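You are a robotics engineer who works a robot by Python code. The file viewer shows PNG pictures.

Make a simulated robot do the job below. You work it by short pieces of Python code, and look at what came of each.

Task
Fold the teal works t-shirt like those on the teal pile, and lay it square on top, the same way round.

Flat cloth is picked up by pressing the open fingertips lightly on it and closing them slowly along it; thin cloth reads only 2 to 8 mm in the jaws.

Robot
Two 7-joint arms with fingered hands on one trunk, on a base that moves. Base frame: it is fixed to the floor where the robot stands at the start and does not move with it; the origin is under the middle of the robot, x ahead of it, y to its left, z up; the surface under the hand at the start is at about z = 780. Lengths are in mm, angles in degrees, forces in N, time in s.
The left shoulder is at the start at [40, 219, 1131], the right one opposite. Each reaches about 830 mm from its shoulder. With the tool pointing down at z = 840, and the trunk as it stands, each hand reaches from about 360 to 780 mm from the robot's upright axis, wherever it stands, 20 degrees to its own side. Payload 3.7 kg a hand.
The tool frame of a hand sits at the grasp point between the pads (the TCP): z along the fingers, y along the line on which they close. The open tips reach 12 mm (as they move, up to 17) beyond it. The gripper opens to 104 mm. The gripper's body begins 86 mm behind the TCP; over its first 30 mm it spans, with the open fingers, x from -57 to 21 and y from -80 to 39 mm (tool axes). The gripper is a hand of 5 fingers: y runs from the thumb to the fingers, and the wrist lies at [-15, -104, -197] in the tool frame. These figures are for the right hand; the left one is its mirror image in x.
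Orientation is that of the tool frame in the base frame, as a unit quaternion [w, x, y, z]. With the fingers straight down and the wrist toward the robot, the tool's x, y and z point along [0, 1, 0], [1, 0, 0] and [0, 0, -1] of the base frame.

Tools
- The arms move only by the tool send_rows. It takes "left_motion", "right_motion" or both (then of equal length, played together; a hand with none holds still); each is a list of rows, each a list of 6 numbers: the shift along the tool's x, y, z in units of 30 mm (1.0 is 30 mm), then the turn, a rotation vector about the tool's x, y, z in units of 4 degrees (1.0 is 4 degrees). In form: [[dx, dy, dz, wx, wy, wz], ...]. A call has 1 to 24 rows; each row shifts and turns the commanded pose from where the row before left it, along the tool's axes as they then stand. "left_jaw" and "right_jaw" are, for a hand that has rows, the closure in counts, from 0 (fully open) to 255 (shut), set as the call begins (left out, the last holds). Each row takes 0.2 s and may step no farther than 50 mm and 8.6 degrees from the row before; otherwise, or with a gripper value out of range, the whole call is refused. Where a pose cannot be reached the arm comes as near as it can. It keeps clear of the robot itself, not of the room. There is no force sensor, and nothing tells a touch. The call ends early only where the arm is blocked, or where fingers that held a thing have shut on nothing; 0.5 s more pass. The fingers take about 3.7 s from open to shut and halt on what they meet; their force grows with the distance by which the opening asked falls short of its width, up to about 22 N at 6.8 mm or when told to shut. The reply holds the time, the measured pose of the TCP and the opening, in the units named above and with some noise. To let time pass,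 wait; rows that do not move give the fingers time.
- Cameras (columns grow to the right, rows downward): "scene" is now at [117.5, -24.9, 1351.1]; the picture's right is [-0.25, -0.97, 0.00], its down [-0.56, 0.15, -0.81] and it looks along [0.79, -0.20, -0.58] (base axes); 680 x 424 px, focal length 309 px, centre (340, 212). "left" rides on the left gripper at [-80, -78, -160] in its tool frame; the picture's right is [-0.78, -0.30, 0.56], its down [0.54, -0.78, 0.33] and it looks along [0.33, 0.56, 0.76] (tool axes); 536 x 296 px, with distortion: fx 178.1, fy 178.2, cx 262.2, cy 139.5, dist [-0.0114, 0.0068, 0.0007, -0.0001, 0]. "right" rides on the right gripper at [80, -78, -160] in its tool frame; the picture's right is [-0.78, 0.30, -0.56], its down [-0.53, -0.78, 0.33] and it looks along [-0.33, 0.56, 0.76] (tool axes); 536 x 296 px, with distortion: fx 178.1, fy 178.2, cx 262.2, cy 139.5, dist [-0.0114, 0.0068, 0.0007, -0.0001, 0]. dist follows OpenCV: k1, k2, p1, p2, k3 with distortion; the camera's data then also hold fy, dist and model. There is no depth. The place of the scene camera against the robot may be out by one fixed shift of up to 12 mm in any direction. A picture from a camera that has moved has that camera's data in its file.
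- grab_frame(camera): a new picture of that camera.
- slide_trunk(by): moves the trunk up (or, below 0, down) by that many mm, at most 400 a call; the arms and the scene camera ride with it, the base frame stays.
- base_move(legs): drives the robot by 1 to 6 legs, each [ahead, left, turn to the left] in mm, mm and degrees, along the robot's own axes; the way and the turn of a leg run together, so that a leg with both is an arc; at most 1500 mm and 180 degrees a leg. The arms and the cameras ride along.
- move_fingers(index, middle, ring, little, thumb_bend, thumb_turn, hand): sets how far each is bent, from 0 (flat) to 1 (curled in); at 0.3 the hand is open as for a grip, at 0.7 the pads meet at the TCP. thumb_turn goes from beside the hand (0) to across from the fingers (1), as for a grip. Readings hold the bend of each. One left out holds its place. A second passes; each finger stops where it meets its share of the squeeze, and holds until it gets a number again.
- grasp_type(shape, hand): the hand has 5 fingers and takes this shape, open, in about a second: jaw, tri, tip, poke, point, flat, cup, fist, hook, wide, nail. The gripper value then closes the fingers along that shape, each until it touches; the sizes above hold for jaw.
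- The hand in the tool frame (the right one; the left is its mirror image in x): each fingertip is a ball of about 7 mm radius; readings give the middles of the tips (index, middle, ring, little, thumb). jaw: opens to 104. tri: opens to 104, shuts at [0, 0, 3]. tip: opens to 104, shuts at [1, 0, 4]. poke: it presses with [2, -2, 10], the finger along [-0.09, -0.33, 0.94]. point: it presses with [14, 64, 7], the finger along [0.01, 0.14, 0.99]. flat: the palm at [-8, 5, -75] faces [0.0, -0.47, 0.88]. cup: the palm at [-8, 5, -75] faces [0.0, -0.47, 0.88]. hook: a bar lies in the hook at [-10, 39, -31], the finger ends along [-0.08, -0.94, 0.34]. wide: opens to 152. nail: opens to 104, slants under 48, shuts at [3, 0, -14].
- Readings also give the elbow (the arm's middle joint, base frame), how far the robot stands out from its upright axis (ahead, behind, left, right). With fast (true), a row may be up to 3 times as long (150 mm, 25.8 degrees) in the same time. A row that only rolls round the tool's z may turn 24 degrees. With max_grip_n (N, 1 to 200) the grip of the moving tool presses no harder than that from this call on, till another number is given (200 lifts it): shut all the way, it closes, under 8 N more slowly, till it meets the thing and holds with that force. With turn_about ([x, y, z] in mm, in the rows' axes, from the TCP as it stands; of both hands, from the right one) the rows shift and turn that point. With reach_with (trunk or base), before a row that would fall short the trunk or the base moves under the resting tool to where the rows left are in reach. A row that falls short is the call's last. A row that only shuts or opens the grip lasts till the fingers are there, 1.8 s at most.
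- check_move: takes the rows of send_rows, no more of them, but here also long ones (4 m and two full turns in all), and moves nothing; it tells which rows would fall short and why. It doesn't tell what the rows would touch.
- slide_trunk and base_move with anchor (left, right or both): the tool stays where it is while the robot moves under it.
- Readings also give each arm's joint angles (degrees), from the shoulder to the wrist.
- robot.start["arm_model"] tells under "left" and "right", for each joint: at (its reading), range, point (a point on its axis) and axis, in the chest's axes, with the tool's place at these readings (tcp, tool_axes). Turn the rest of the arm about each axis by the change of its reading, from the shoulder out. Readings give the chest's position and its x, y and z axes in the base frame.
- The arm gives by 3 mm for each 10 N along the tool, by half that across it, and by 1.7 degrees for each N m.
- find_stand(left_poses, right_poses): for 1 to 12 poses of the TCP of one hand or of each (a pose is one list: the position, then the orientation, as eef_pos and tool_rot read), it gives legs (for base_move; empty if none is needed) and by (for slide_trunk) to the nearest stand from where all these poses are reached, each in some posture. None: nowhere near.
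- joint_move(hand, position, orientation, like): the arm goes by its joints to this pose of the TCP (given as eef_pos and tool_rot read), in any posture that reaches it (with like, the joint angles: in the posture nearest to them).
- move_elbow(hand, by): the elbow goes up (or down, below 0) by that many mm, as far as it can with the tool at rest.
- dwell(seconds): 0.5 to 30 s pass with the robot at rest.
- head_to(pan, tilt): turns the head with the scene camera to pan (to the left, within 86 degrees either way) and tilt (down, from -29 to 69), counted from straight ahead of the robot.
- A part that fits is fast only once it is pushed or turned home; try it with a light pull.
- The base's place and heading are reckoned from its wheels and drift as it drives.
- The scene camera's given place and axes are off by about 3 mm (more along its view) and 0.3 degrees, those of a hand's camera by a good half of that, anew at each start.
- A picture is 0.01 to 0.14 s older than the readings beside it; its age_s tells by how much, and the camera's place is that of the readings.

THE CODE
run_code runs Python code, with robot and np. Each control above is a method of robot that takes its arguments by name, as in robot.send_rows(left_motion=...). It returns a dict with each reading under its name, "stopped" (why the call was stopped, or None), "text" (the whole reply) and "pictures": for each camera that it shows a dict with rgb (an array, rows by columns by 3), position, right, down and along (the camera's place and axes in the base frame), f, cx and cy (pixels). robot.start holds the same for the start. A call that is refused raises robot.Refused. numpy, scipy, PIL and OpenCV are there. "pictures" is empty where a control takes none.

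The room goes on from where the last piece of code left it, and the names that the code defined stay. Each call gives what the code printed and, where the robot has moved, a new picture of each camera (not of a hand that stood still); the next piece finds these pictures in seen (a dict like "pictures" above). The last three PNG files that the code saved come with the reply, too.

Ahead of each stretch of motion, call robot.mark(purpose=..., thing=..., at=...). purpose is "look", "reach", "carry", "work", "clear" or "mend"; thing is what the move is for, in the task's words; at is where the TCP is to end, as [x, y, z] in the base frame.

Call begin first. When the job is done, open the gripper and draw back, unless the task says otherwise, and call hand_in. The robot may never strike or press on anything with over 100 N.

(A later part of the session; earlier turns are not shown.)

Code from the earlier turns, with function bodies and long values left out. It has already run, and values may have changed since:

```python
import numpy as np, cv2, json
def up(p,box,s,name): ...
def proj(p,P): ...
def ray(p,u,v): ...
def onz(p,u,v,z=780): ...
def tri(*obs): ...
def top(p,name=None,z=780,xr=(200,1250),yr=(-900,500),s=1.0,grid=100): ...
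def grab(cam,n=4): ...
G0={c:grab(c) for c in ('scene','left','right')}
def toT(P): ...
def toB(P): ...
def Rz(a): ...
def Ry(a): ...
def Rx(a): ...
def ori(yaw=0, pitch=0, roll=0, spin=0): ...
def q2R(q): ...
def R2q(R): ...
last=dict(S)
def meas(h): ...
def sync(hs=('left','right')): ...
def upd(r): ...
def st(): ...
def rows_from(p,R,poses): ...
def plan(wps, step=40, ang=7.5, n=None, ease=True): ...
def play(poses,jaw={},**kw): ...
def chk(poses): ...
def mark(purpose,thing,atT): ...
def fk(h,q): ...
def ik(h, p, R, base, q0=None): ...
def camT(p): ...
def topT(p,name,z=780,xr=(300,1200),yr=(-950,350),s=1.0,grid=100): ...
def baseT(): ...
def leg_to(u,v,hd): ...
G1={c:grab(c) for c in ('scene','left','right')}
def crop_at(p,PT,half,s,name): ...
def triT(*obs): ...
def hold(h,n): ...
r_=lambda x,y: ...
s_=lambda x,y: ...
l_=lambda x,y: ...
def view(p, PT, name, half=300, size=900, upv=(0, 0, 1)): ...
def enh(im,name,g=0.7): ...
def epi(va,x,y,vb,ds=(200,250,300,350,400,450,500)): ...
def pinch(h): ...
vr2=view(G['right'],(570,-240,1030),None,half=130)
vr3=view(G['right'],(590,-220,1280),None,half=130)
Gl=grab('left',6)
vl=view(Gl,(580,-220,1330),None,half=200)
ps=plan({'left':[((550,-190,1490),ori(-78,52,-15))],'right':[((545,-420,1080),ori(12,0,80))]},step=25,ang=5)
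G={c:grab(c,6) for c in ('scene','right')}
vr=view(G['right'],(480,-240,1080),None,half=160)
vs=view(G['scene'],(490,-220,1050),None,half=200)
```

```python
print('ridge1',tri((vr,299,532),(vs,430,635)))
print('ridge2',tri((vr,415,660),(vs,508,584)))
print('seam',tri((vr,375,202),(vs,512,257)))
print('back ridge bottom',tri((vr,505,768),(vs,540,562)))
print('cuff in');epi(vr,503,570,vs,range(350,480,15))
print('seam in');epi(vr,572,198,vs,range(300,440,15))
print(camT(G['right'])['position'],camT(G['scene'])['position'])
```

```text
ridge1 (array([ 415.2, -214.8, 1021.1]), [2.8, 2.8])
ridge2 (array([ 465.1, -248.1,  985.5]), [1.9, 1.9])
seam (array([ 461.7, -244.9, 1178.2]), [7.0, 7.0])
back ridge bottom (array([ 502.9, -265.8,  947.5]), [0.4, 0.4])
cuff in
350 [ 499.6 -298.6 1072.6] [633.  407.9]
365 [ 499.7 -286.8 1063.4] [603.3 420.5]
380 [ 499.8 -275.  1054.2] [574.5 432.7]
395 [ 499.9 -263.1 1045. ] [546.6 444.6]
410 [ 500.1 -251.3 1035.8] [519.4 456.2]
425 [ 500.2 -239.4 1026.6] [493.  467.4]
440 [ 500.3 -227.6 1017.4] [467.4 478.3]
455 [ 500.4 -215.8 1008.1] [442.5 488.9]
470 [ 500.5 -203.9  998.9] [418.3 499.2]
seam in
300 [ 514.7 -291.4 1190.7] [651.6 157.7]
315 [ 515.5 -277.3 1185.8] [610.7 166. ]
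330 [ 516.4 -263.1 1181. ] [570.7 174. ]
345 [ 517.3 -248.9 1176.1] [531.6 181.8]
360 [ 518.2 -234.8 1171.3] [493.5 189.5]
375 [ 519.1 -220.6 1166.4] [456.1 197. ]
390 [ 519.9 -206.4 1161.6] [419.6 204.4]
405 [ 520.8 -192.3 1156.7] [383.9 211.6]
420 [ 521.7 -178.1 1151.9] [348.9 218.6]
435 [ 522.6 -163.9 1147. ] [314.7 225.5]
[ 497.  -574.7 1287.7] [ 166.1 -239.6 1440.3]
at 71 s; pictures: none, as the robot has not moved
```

```python
ps=plan({'left':[((590,-200,1585),ori(-42,52,-15))],'right':[((528,-385,1168),ori(-7,0,86))]},step=20,ang=4)
print(len(ps['left']),chk(ps)[:100])
mark('reach','teal works t-shirt',(528,-385,1168))
play(ps,jaw={'right':108}); st(); print(pinch('left'))
G={c:grab(c,6) for c in ('scene','right')}
vr=view(G['right'],(550,-280,1170),None,half=130); enh(vr['rgb'],'a.png')
vs=view(G['scene'],(540,-290,1150),None,half=150); enh(vs['rgb'],'b.png')
```

```text
10 every row is in reach
left fingertips at the last pose, as now bent (base frame): [[621.0, -31.0, 15
left T [ 588.6 -200.  1584.7] cmd-meas [ 1.4 -0.   0.3] ang 0.4 gap 0.0 elbow [ 362.4   77.7 1359.1] q [112.  20. -37.  62.  90. -63.   5.]
right T [ 528.7 -385.3 1169. ] cmd-meas [-0.7  0.3 -1. ] ang 0.3 gap 59.2 elbow [ 179.9 -762.1 1187.9] q [  61.   75.  -70.  122.  -35.    1. -157.]
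base T [  49.6 -242.7] hd 0.0 chest z 1229.4 t 73.6 stopped None
(array([12.3, 13.4, 26.7]), 9.1)
at 75 s; pictures: scene, right, left, a.png, b.png
```

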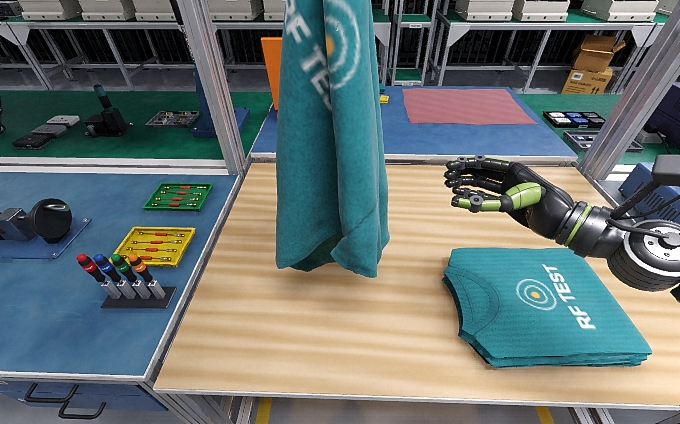

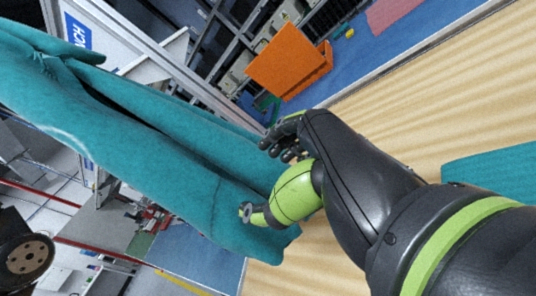

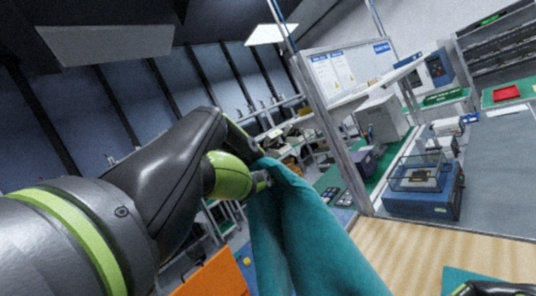

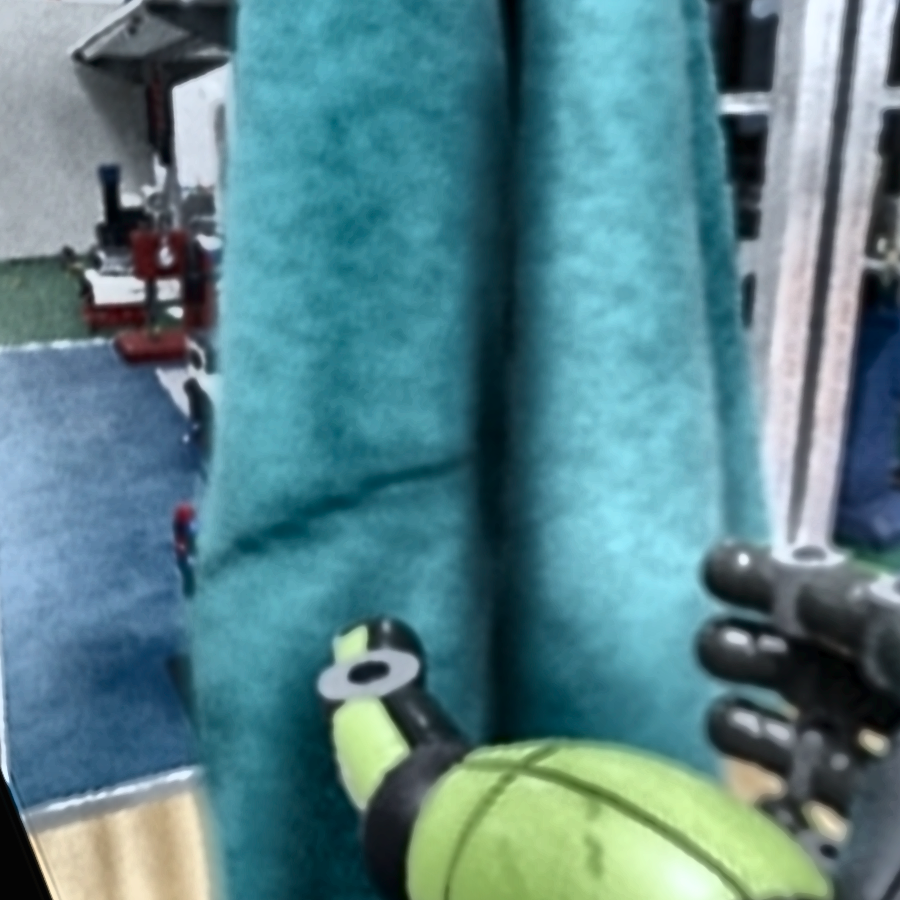

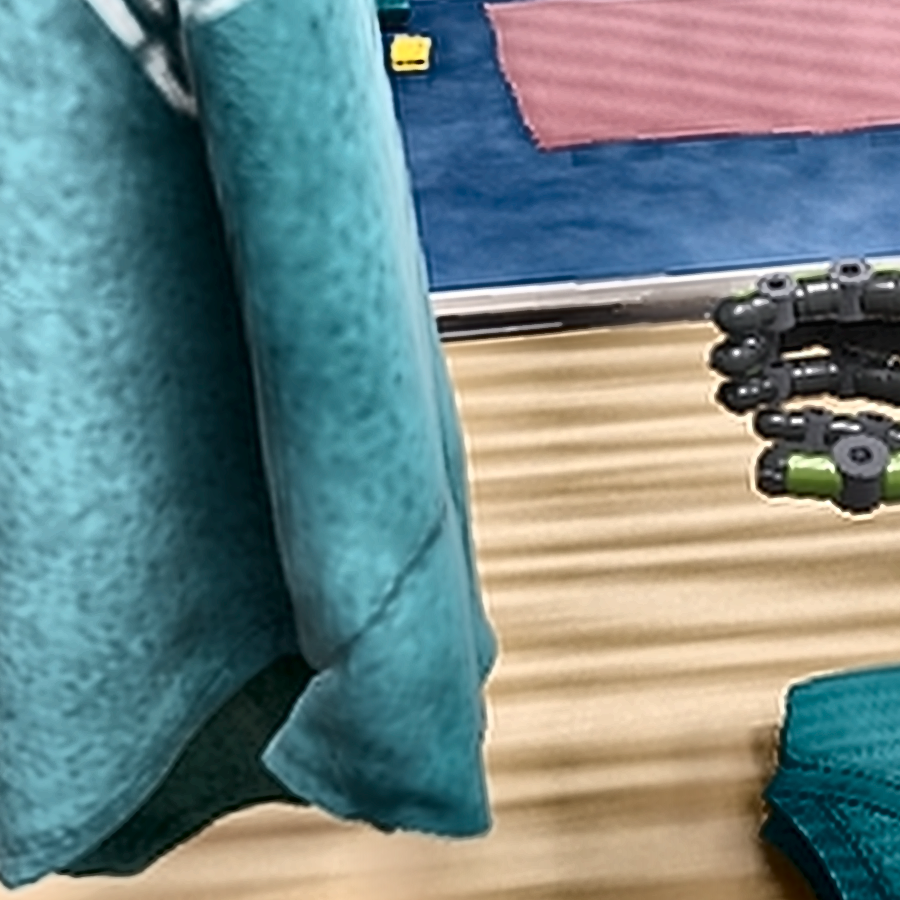

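```python
def tips(h):
    p,R=meas(h); return p+np.array(last[h+'_fingertips'])@R.T
print(tips('right')); print('scene',proj(vs,tips('right'))); print('hand',proj(vr,tips('right')))
print('seam at silhouette');epi(vs,446,510,vr,range(430,520,10))
print('seam mid');epi(vs,400,582,vr,range(430,500,10))
print('valley');epi(vr,488,460,vs,range(250,340,15))
```

```text
[[ 565.6 -384.9 1174.9]
 [ 564.9 -386.5 1157.4]
 [ 565.  -391.4 1142.2]
 [ 567.2 -404.3 1126.9]
 [ 490.8 -377.7 1169.1]]
scene [[713.6 325. ]
 [712.8 367.9]
 [721.2 402. ]
 [749.  429.9]
 [757.1 474. ]]
hand [[737.9 563.7]
 [733.1 644.6]
 [742.1 720.1]
 [787.  816.3]
 [381.7 651.6]]
seam at silhouette
430 [ 492.9 -282.4 1163.8] [258.9 503.1]
440 [ 500.5 -283.4 1157.4] [289.  522.1]
450 [ 508.1 -284.4 1151. ] [318.2 540.6]
460 [ 515.7 -285.4 1144.6] [346.5 558.5]
470 [ 523.3 -286.4 1138.2] [373.9 575.8]
480 [ 530.9 -287.4 1131.8] [400.6 592.7]
490 [ 538.5 -288.4 1125.4] [426.4 609. ]
500 [ 546.1 -289.4 1119. ] [451.6 624.9]
510 [ 553.7 -290.4 1112.6] [476.  640.4]
seam mid
430 [ 480.4 -266.8 1147.8] [204.1 545.1]
440 [ 487.7 -267.4 1141. ] [232.4 563.5]
450 [ 495.  -268.1 1134.2] [259.8 581.3]
460 [ 502.4 -268.7 1127.5] [286.3 598.5]
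470 [ 509.7 -269.4 1120.7] [312.  615.3]
480 [ 517.  -270.  1113.9] [336.9 631.5]
490 [ 524.3 -270.6 1107.1] [361.1 647.3]
valley
250 [ 542.9 -317.7 1179.6] [533.3 365.1]
265 [ 549.4 -305.1 1174.8] [491.5 369.2]
280 [ 556.  -292.5 1169.9] [450.9 373.2]
295 [ 562.5 -279.8 1165.1] [411.3 377.1]
310 [ 569.  -267.2 1160.3] [372.9 380.8]
325 [ 575.5 -254.6 1155.4] [335.5 384.5]
at 75 s; pictures: none, as the robot has not moved
```

```python
Rg=ori(-22,0,86); tg=np.array([511,-244,1166.]); pre=tg-70*Rg[:,2]
ps=plan({'right':[(pre,Rg),(tg,Rg)]},step=18,ang=4); print(len(ps['right']),chk(ps)[:100])
mark('reach','teal works t-shirt',tg)
play(ps,jaw={'right':105}); st()
G={c:grab(c,6) for c in ('scene','right')}
vr=view(G['right'],tg,None,half=90); enh(vr['rgb'],'a.png')
vs=view(G['scene'],tg,None,half=120); enh(vs['rgb'],'b.png')
```

```text
10 every row is in reach
right fingertips at the last pose, as now bent (base frame): [[597.0, -87.0, 1
left T [ 588.8 -198.5 1584.7] cmd-meas [ 1.2 -1.5  0.3] ang 0.4 gap 0.0 elbow [ 362.4   77.7 1359.1] q [112.  20. -37.  62.  90. -63.   5.]
right T [ 511.2 -243.9 1166.2] cmd-meas [-0.2 -0.1 -0.2] ang 0.2 gap 60.0 elbow [ 330.5 -666.1 1262. ] q [  99.   44. -116.  136.  -16.  -62. -163.]
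base T [  49.6 -242.7] hd 0.0 chest z 1230.3 t 80.0 stopped None
at 81 s; pictures: scene, right, a.png, b.png
```

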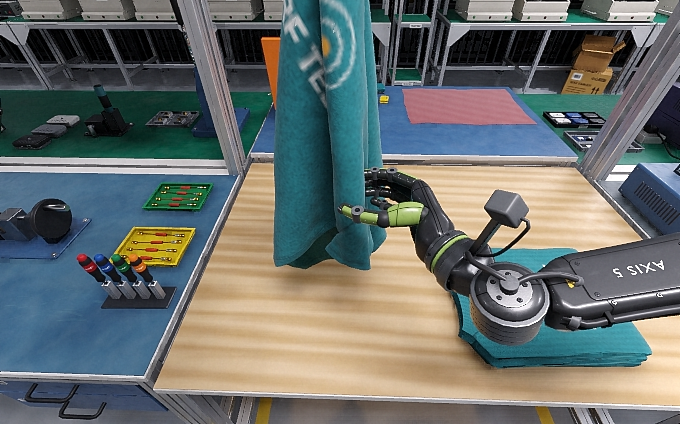

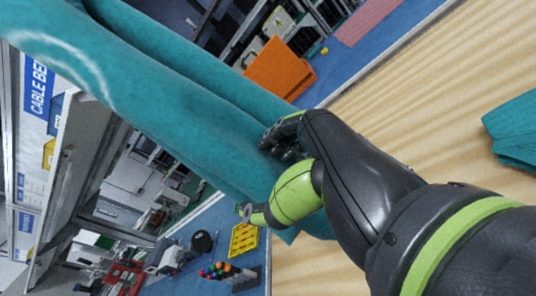

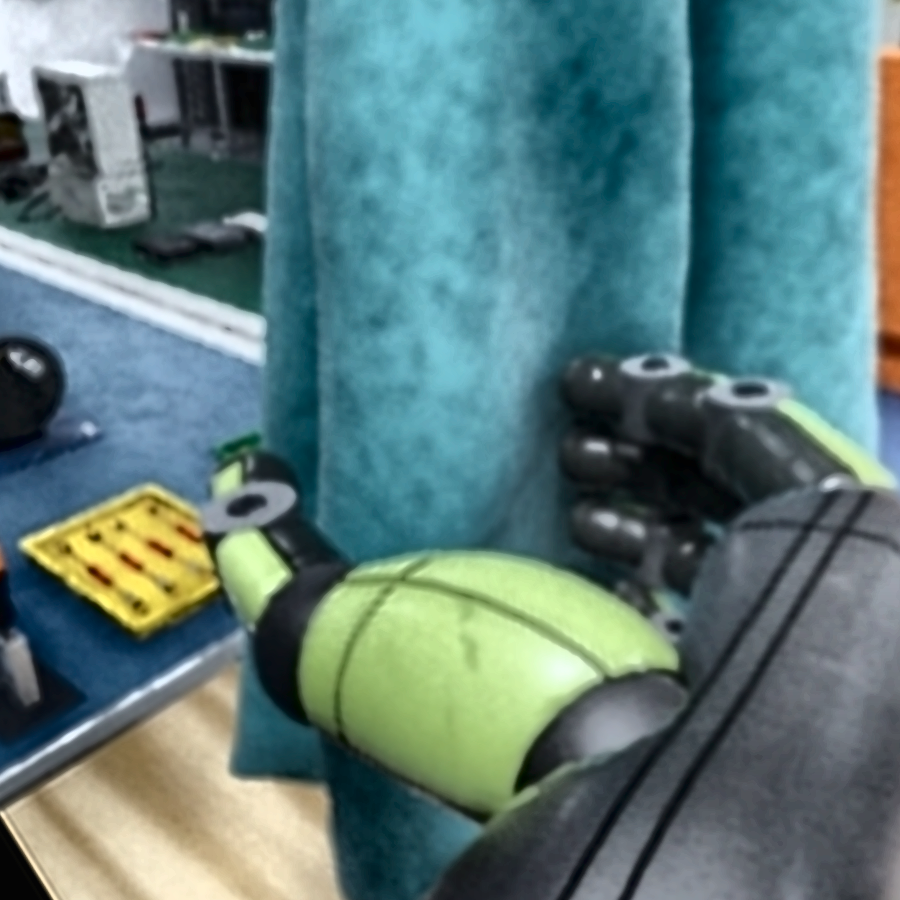

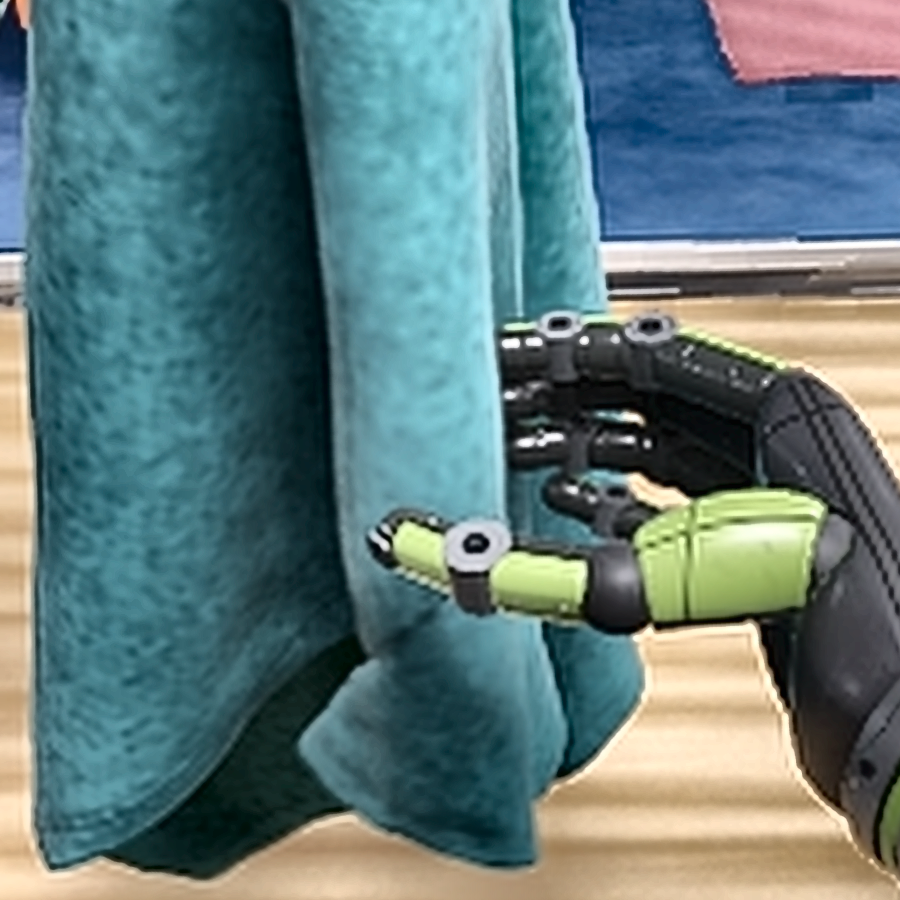

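```python
Rg=ori(-12,0,86)
mark('reach','teal works t-shirt',(548,-292,1168))
play(plan({'right':[((512,-280,1167),ori(-17,0,86)),((546,-296,1168),Rg)]},step=15,ang=4),jaw={'right':150}); st()
G={c:grab(c,6) for c in ('scene','right')}
vr_old2=vr
vr=view(G['right'],(560,-255,1170),None,half=90); enh(vr['rgb'],'a.png')
vs=view(G['scene'],(550,-265,1170),None,half=120); enh(vs['rgb'],'b.png')
print(tips('right'))
```

```text
left T [ 589.  -199.1 1584.7] cmd-meas [ 1.  -0.9  0.3] ang 0.4 gap 0.0 elbow [ 362.4   77.7 1359.1] q [112.  20. -37.  62.  90. -63.   5.]
right T [ 546.2 -295.4 1168.2] cmd-meas [-0.2 -0.6 -0.2] ang 0.3 gap 41.8 elbow [ 274.5 -718.4 1252.1] q [  99.   58. -114.  125.  -29.  -29. -154.]
base T [  49.6 -242.7] hd 0.0 chest z 1230.3 t 83.5 stopped None
[[ 574.2 -296.6 1174.2]
 [ 574.6 -298.6 1157.1]
 [ 574.3 -303.5 1141.4]
 [ 573.5 -316.5 1125.5]
 [ 516.7 -286.2 1167.9]]
at 84 s; pictures: scene, right, a.png, b.png
```

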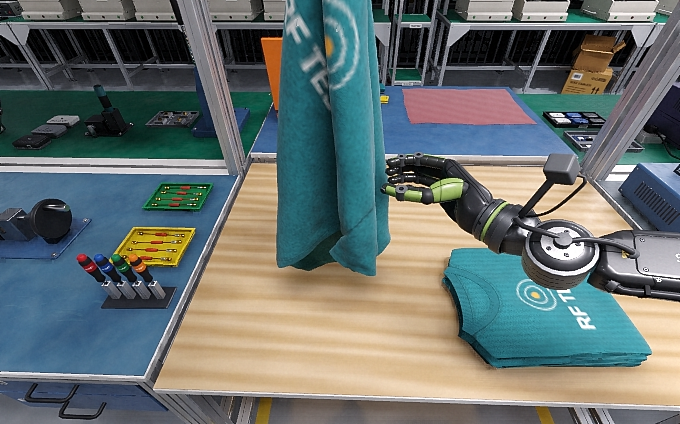

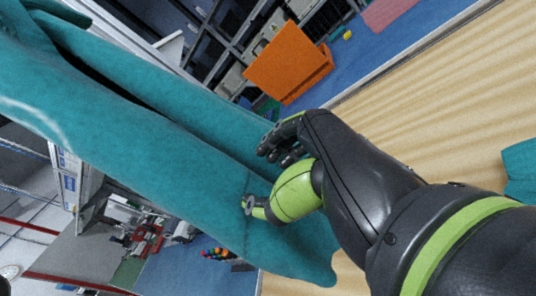

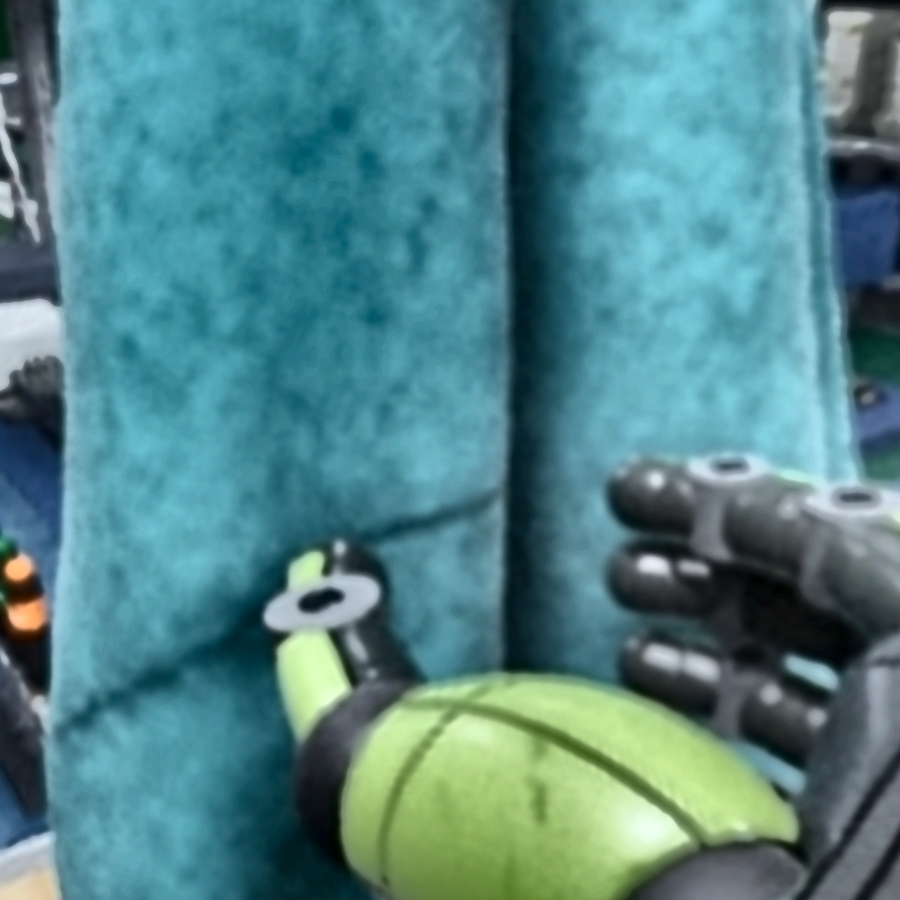

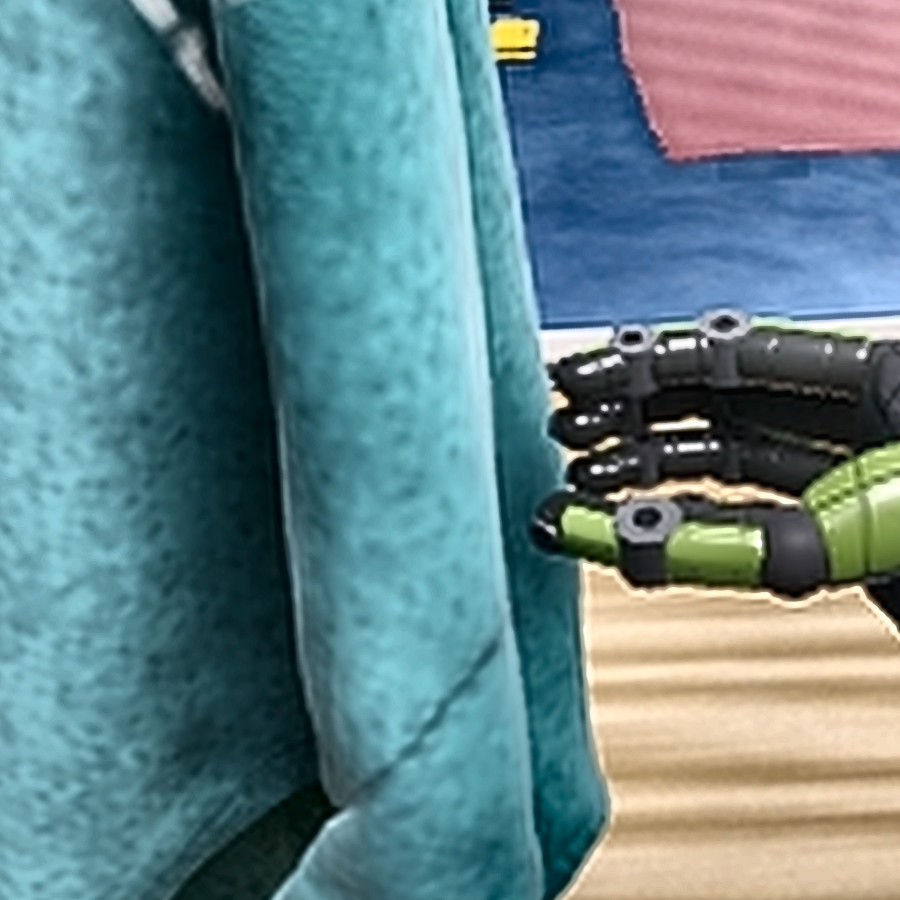

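```python
d=ray(vr,508,490)
for t in range(190,290,10): print(t,vr['position']+t*d, proj(vr_old2,vr['position']+t*d))
print(vr['position'])
d=ray(vr,250,615)
for t in range(180,240,10): print(t,vr['position']+t*d, proj(vs,vr['position']+t*d))
```

```text
190 [ 545.1 -293.1 1179.6] [767.2 403. ]
200 [ 550.7 -285.9 1175.4] [742.4 402.9]
210 [ 556.3 -278.8 1171.2] [720.  402.8]
220 [ 561.9 -271.6 1167. ] [699.7 402.8]
230 [ 567.5 -264.5 1162.8] [681.2 402.7]
240 [ 573.1 -257.3 1158.6] [664.2 402.6]
250 [ 578.7 -250.2 1154.4] [648.7 402.6]
260 [ 584.3 -243.  1150.2] [634.4 402.5]
270 [ 589.9 -235.9 1146. ] [621.2 402.5]
280 [ 595.5 -228.7 1141.8] [608.9 402.4]
[ 438.8 -429.  1259.2]
180 [ 500.7 -286.7 1167.9] [552.1 568.9]
190 [ 504.1 -278.8 1162.8] [518.2 577.5]
200 [ 507.6 -270.9 1157.7] [485.  585.9]
210 [ 511.  -263.  1152.7] [452.7 594.1]
220 [ 514.4 -255.1 1147.6] [421.1 602.1]
230 [ 517.9 -247.2 1142.5] [390.2 610. ]
at 84 s; pictures: none, as the robot has not moved
```

```python
Rg=ori(18,0,86); tg=np.array([557,-245,1156.])
ps=plan({'right':[((549,-296,1160),ori(8,0,86)),((552,-275,1157),Rg),(tg,Rg)]},step=12,ang=4); print(len(ps['right']),chk(ps)[:60])
mark('reach','teal works t-shirt',tg)
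play(ps); st()
G={c:grab(c,6) for c in ('scene','right')}
vr=view(G['right'],tg,None,half=90); enh(vr['rgb'],'a.png')
vs=view(G['scene'],tg,None,half=120); enh(vs['rgb'],'b.png')
```

```text
12 every row is in reach
right fingertips at the last pose, as 
left T [ 588.9 -198.5 1584.7] cmd-meas [ 1.1 -1.5  0.3] ang 0.4 gap 0.0 elbow [ 362.4   77.7 1359.1] q [112.  20. -37.  62.  90. -63.   5.]
right T [ 556.7 -244.3 1156.6] cmd-meas [ 0.3 -0.7 -0.6] ang 0.3 gap 41.8 elbow [ 301.7 -657.7 1100.1] q [  56.   41.  -55.   98.  -55.   30. -149.]
base T [  49.6 -242.7] hd 0.0 chest z 1229.8 t 86.7 stopped None
at 88 s; pictures: scene, right, a.png, b.png
```

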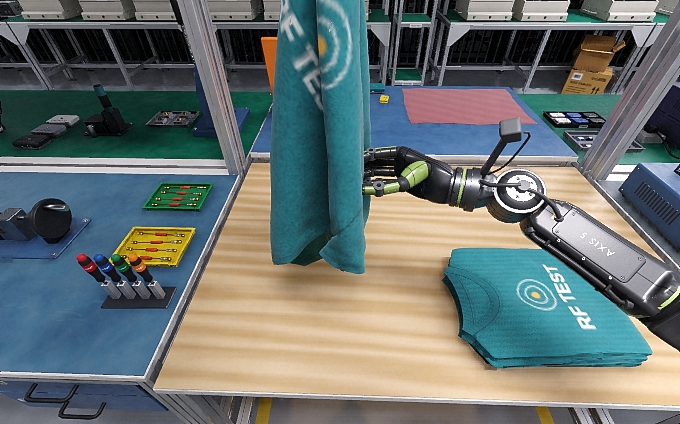

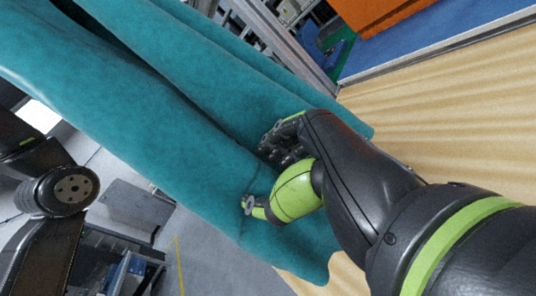

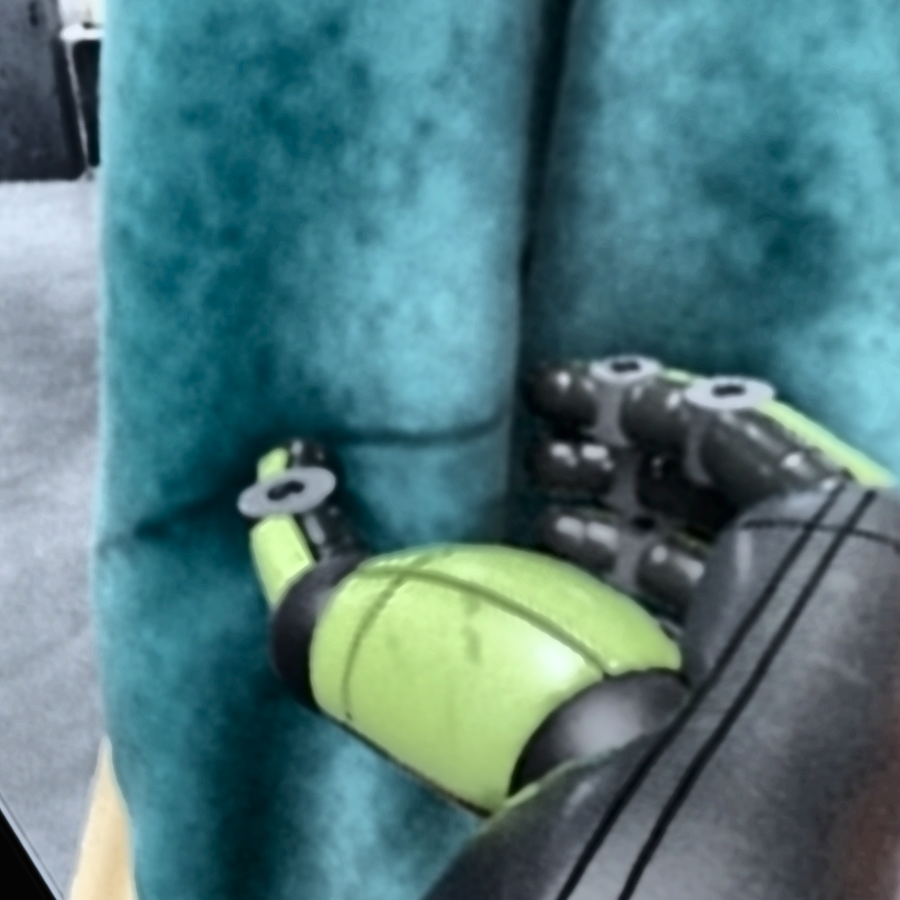

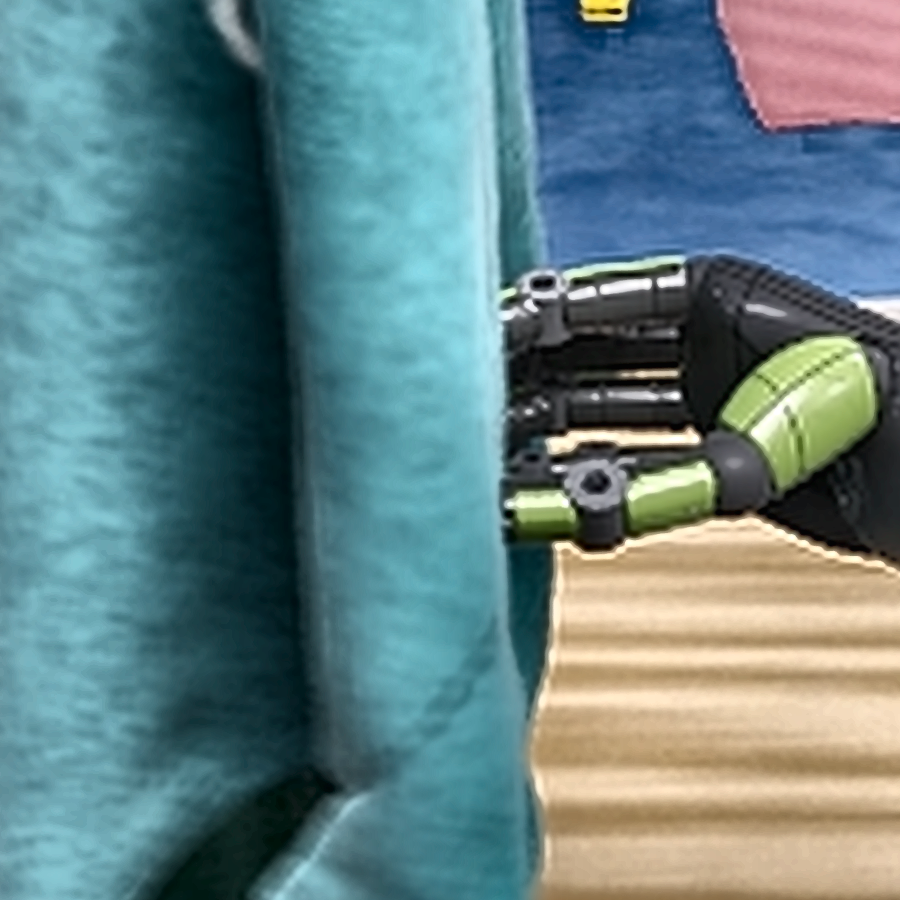

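```python
tg2=tg+12*Rg[:,1]+14*Rg[:,2]
mark('reach','teal works t-shirt',tg2)
ps=plan({'right':[(tg+5*Rg[:,1]+12*Rg[:,2],Rg),(tg2,Rg)]},n=6,ease=False); ps['right']+=[ps['right'][-1]]*5
play(ps,jaw={'right':255}); st(); print(last['right_fingertips'],pinch('right'))
G={c:grab(c,6) for c in ('right',)}
vr=view(G['right'],tg2,None,half=90); enh(vr['rgb'],'a.png')
```

```text
left T [ 588.9 -198.5 1584.7] cmd-meas [ 1.1 -1.5  0.3] ang 0.4 gap 0.0 elbow [ 362.4   77.7 1359.1] q [112.  20. -37.  62.  90. -63.   5.]
right T [ 564.1 -227.4 1155.6] cmd-meas [-0.  -0.6 -0.6] ang 0.2 gap 0.0 elbow [ 312.8 -645.  1100. ] q [  57.   39.  -57.   96.  -56.   29. -148.]
base T [  49.6 -242.7] hd 0.0 chest z 1229.8 t 90.5 stopped None
[[5.1, 5.9, 5.4], [-11.3, 5.0, 5.3], [-28.4, -0.2, 1.1], [-43.0, 2.6, -12.1], [-0.4, -9.4, 4.9]] (array([16.3, 18.1, 29.7]), 14.9)
at 91 s; pictures: scene, right, a.png
```

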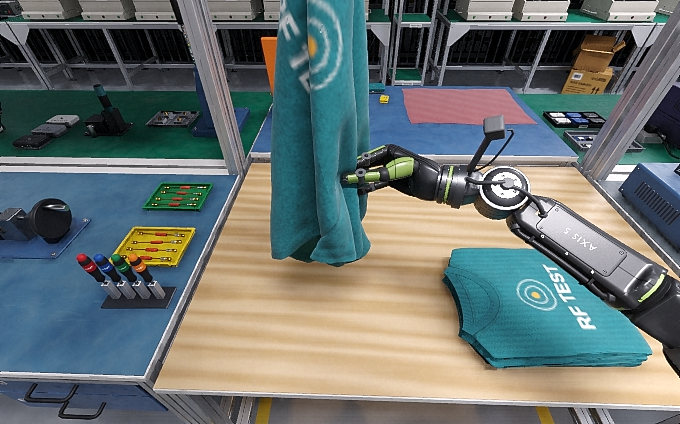

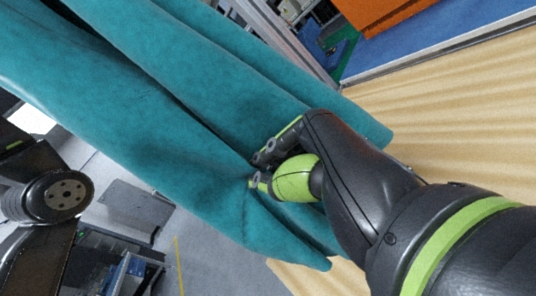

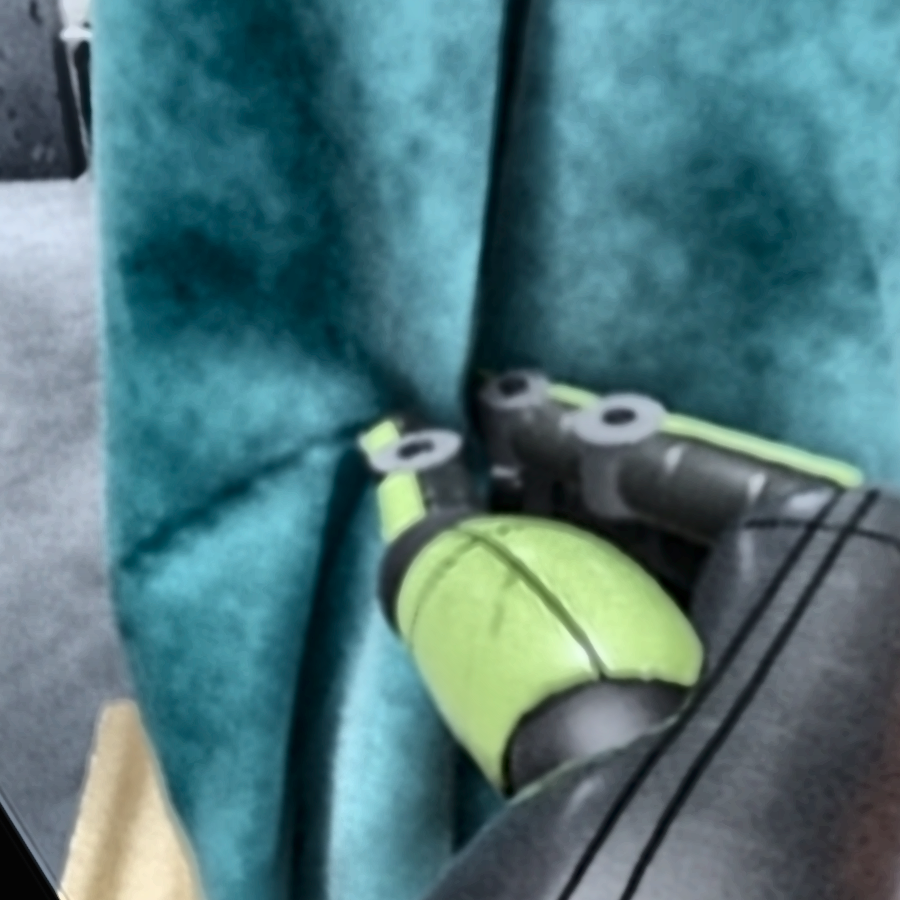

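```python
ps=plan({'left':[((580,-140,1545),ori(-30,52,-15)),((570,-70,1505),ori(-20,50,-15)),((565,-35,1490),ori(-12,48,-15))],
         'right':[((562,-350,1200),ori(15,12,68)),((563,-430,1330),ori(14,32,42)),((565,-460,1480),ori(12,48,15))]},step=30,ang=6)
print(len(ps['left']),chk(ps)[:60],[int(np.linalg.norm(a[0]-b[0])) for a,b in zip(ps['left'],ps['right'])])
mark('work','teal works t-shirt',(565,-460,1480))
play(ps); upd(robot.head_to(pan=0,tilt=27)); st(); print(pinch('left'),pinch('right'))
G={c:grab(c,4) for c in ('scene',)}
up(G['scene'],(100,0,580,424),2.3,'a.png')
```

```text
17 every row is in reach
left fingertips at the last pose, as n [427, 418, 412, 407, 404, 401, 399, 397, 397, 398, 400, 403, 407, 413, 418, 423, 425]
left T [ 563.7  -33.9 1488.6] cmd-meas [ 1.3 -1.1  1.4] ang 0.3 gap 0.0 elbow [ 293.4  214.  1291. ] q [102.  50. -40.  99.  71. -69.  35.]
right T [ 566.1 -459.3 1480.7] cmd-meas [-1.1 -0.7 -0.7] ang 0.4 gap 0.0 elbow [ 266.9 -714.9 1299. ] q [ 107.   56.  -50.   99. -104.   62. -145.]
base T [  49.6 -242.7] hd 0.0 chest z 1229.6 t 97.2 stopped None
(array([12.3, 12.9, 26.7]), 8.7) (array([15.3, 16.5, 29.7]), 12.3)
at 97 s; pictures: scene, right, left, a.png
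```

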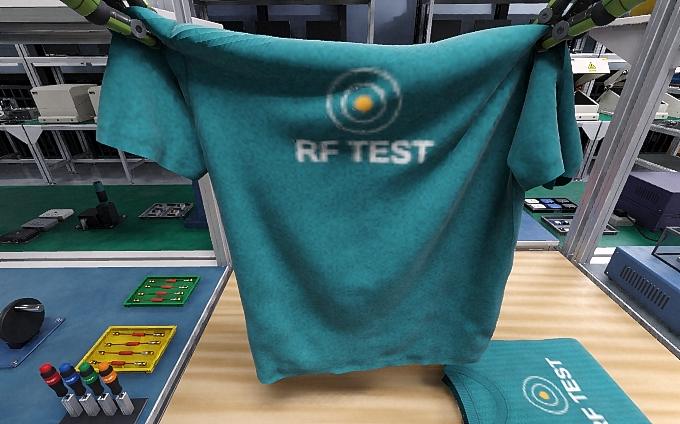

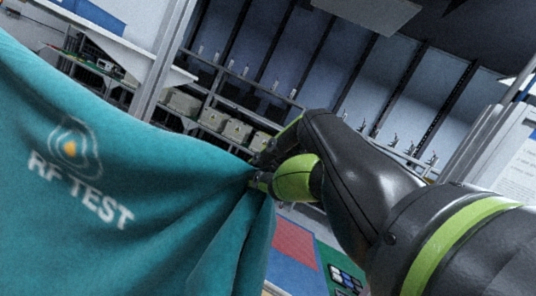

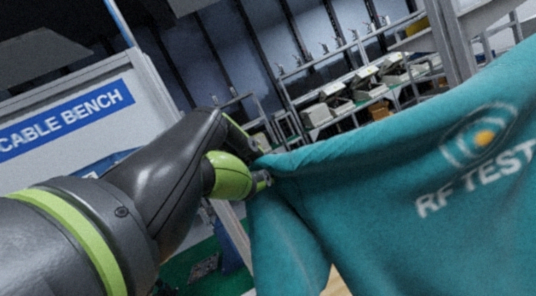

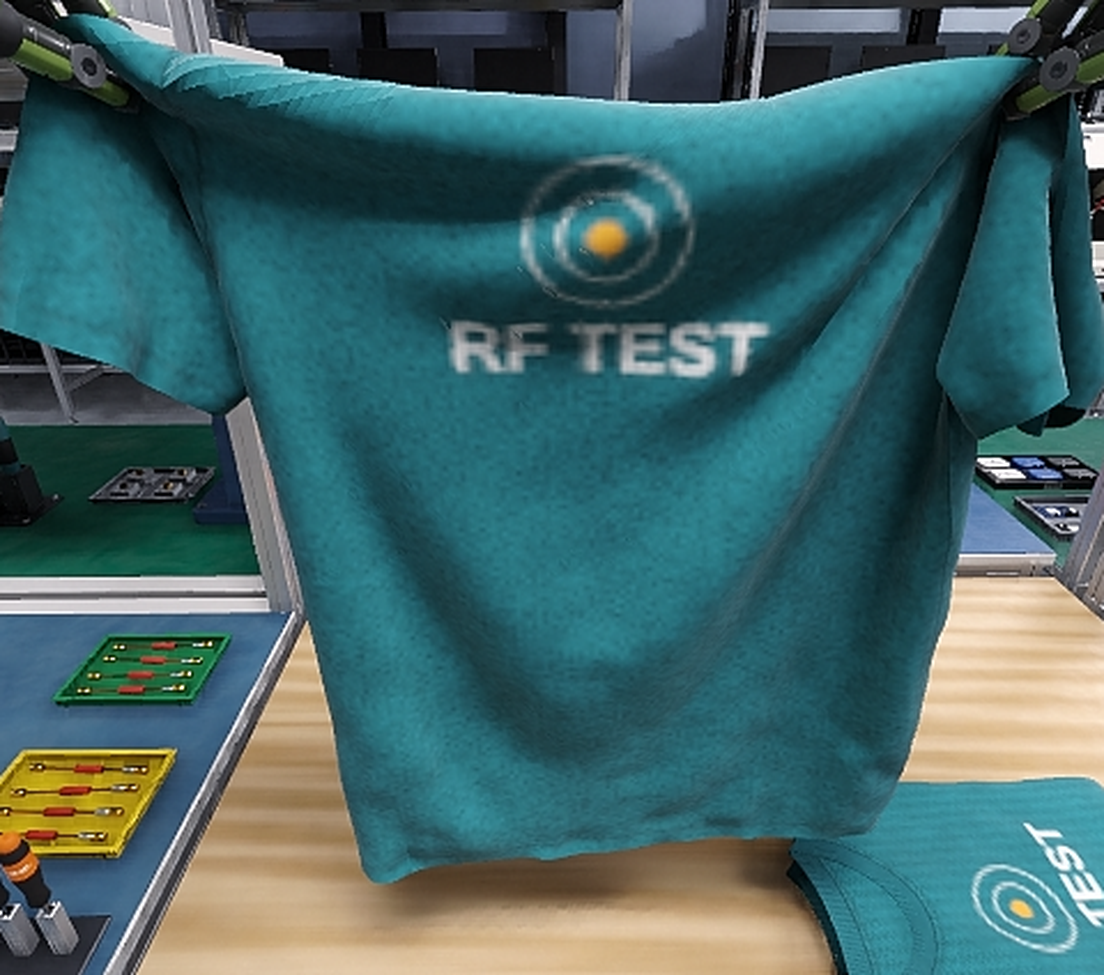

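```python
q=camT(G['scene'])
def onu(q,x,y,u):
    d=ray(q,x,y); return q['position']+d*(u-q['position'][0])/d[0]
for n,(x,y) in dict(hemL=(375,882),hemR=(868,832),hemM=(620,850),pitL=(245,398),pitR=(975,435),slL=(0,328),slL2=(222,412),dot=(606,238),R=(452,348),T=(766,330),top=(620,100)).items():
    print(n,onu(q,100+x/2.3,y/2.3,565))
q1=camT(G1['scene'])
for n,(x,y) in dict(legL=(246,406),legR=(561,402)).items(): print(n,onz(q1,x,y,0))
print(onz(camT(G0['scene']),993/2,712/2,0))
print(last['stands out'])
up(G1['scene'],(0,300,680,424),2,'a.png')
```

```text
hemL [565.  -89.3 883.6]
hemR [ 565.  -500.9  947.6]
hemM [ 565.  -298.4  925.3]
pitL [ 565.   -64.2 1323.4]
pitR [ 565.  -492.9 1300.1]
slL [ 565.    63.  1364.3]
slL2 [ 565.   -49.  1314.8]
dot [ 565.  -269.9 1411.5]
R [ 565.  -185.8 1352.9]
T [ 565.  -360.1 1363.1]
top [ 565.  -274.5 1474.8]
legL [389.1 106.3   0. ]
legR [  401.2 -1065.3     0. ]
[  389.4 -1060.1     0. ]
[540.0, 290.0, 530.0, 550.0]
at 97 s; pictures: a.png
```

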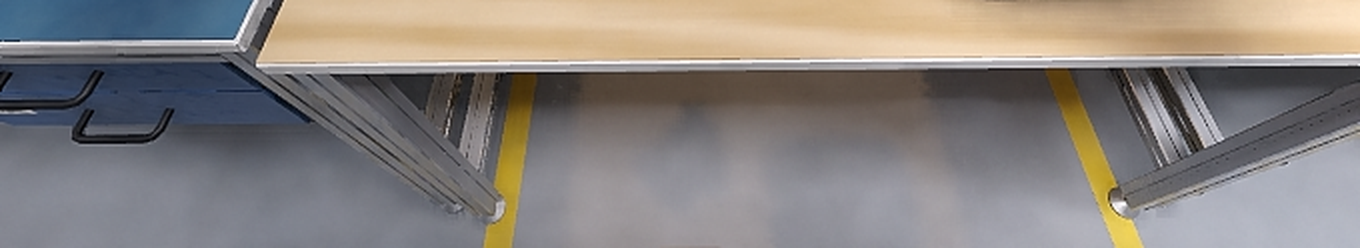

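```python
mark('look','teal works t-shirt',(565,-460,1480))
upd(robot.head_to(pan=0,tilt=69))
p=grab('scene',3); q=camT(p); print(q['position'])
up(p,(140,124,540,424),3,'a.png')
```

```text
[ 133.2 -241.5 1403.3]
at 99 s; pictures: scene, a.png
```

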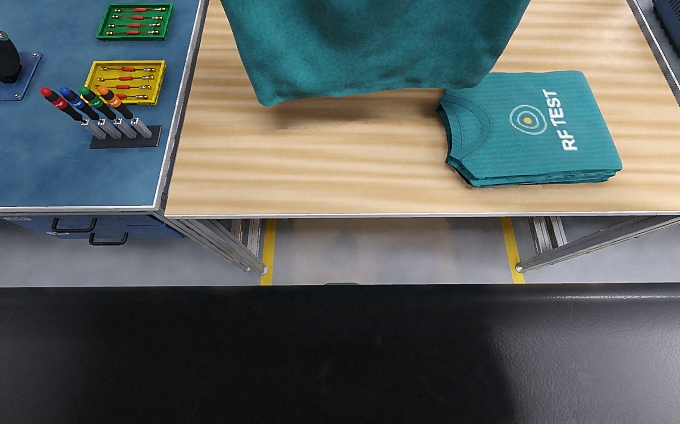

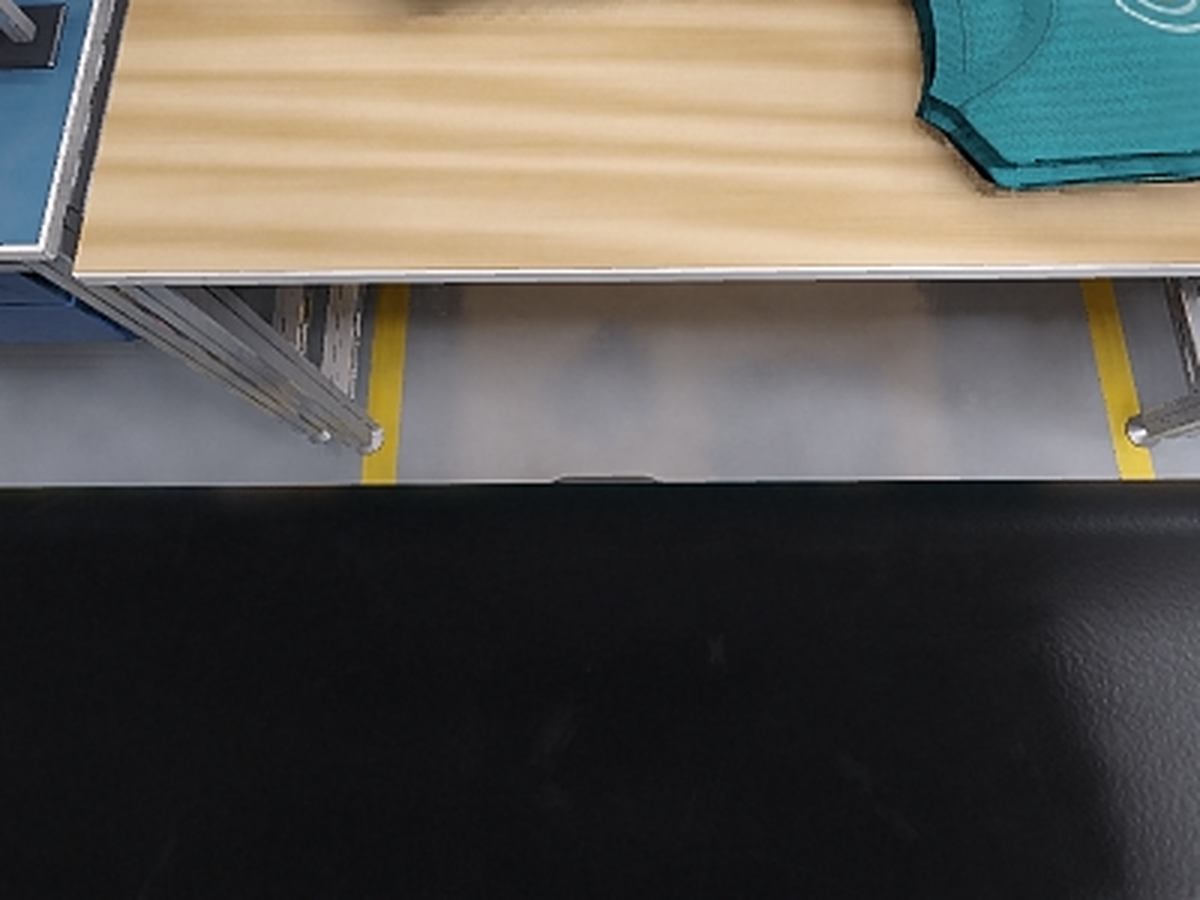

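```python
def wrist(h,p,R): return np.array(p,float)+R@np.array([-15 if h=='right' else 15,-104,-197.])
def feas(h,p,R,base):
    Rb=Rz(base[2]); o=np.array([base[0],base[1],base[3]]); w=Rb.T@(wrist(h,p,R)-o); sg=1 if h=='left' else -1
    D=np.linalg.norm(w-[41,219*sg,0]); return int(D),w.round()
for hd in (25,40,55):
  for bu in (110,160):
    print('heading',hd,'bu',bu)
    for z,pit,cz in((1390,45,1230),(1100,25,1230),(810,10,1130)):
        out=[]
        for dv in (450,350,250,150,50,-50):
            b=(bu,0,hd,cz)
            Dl,wl=feas('left',(388,dv,z),ori(hd-35,pit,-10),b); Dr,wr=feas('right',(815,dv+20,z),ori(hd+15,pit+10,10),b)
            out.append('%d:L%d(%d,%d) R%d'%(dv,Dl,wl[0],wl[1],Dr))
        print('  ',z,' | '.join(out))
```

```text
heading 25 bu 110
   1390 450:L411(299,450) R673 | 350:L339(257,360) R607 | 250:L286(215,269) R551 | 150:L260(172,178) R508 | 50:L272(130,88) R483 | -50:L317(88,-3) R478
   1100 450:L355(327,431) R669 | 350:L272(284,340) R600 | 250:L203(242,250) R541 | 150:L169(200,159) R495 | 50:L190(158,68) R467 | -50:L252(115,-22) R458
   810 450:L399(359,408) R722 | 350:L328(317,318) R655 | 250:L277(275,227) R598 | 150:L256(232,136) R553 | 50:L273(190,46) R524 | -50:L321(148,-45) R512
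heading 25 bu 160
   1390 450:L397(254,471) R641 | 350:L323(212,381) R572 | 250:L265(169,290) R512 | 150:L238(127,200) R466 | 50:L251(85,109) R438 | -50:L299(42,18) R433
   1100 450:L334(281,452) R636 | 350:L244(239,361) R563 | 250:L164(197,271) R500 | 150:L120(155,180) R450 | 50:L147(112,90) R418 | -50:L222(70,-1) R408
   810 450:L375(314,429) R690 | 350:L299(272,339) R619 | 250:L242(229,248) R559 | 150:L217(187,158) R510 | 50:L237(145,67) R478 | -50:L291(102,-24) R466
heading 40 bu 110
   1390 450:L402(359,326) R632 | 350:L338(295,249) R573 | 250:L295(231,173) R527 | 150:L282(166,96) R496 | 50:L304(102,20) R485 | -50:L354(38,-57) R494
   1100 450:L356(387,307) R627 | 350:L281(323,230) R564 | 250:L226(258,153) R513 | 150:L208(194,77) R478 | 50:L236(130,0) R462 | -50:L296(65,-76) R468
   810 450:L411(419,284) R680 | 350:L347(355,207) R618 | 250:L304(291,131) R568 | 150:L289(226,54) R532 | 50:L308(162,-22) R512 | -50:L356(98,-99) R513
heading 40 bu 160
   1390 450:L383(321,358) R598 | 350:L315(257,281) R535 | 250:L268(192,205) R485 | 150:L254(128,128) R452 | 50:L278(64,52) R439 | -50:L332(0,-25) R449
   1100 450:L330(349,339) R591 | 350:L247(284,262) R524 | 250:L182(220,186) R469 | 150:L158(156,109) R430 | 50:L193(91,32) R413 | -50:L263(27,-44) R419
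   810 450:L383(381,316) R646 | 350:L314(317,239) R580 | 250:L264(252,163) R526 | 150:L248(188,86) R487 | 50:L270(124,10) R466 | -50:L323(59,-67) R466
heading 55 bu 110
   1390 450:L410(385,190) R612 | 350:L354(303,133) R563 | 250:L319(221,76) R528 | 150:L314(139,18) R510 | 50:L340(57,-39) R512 | -50:L391(-25,-96) R532
   1100 450:L374(413,171) R603 | 350:L308(331,114) R549 | 250:L263(249,56) R509 | 150:L253(167,-1) R486 | 50:L280(85,-58) R484 | -50:L336(3,-116) R501
   810 450:L436(445,148) R653 | 350:L377(363,91) R598 | 250:L338(281,34) R556 | 150:L326(199,-24) R530 | 50:L343(117,-81) R522 | -50:L387(35,-138) R533
heading 55 bu 160
   1390 450:L385(356,231) R575 | 350:L325(274,174) R521 | 250:L287(193,117) R483 | 150:L282(111,59) R464 | 50:L310(29,2) R466 | -50:L365(-53,-56) R488
   1100 450:L343(384,212) R564 | 350:L268(302,155) R505 | 250:L216(220,97) R462 | 150:L203(138,40) R437 | 50:L237(56,-18) R434 | -50:L301(-26,-75) R454
   810 450:L405(416,189) R616 | 350:L340(334,132) R558 | 250:L296(253,75) R513 | 150:L282(171,17) R484 | 50:L302(89,-40) R475 | -50:L351(7,-98) R488
at 99 s; pictures: none, as the robot has not moved
```

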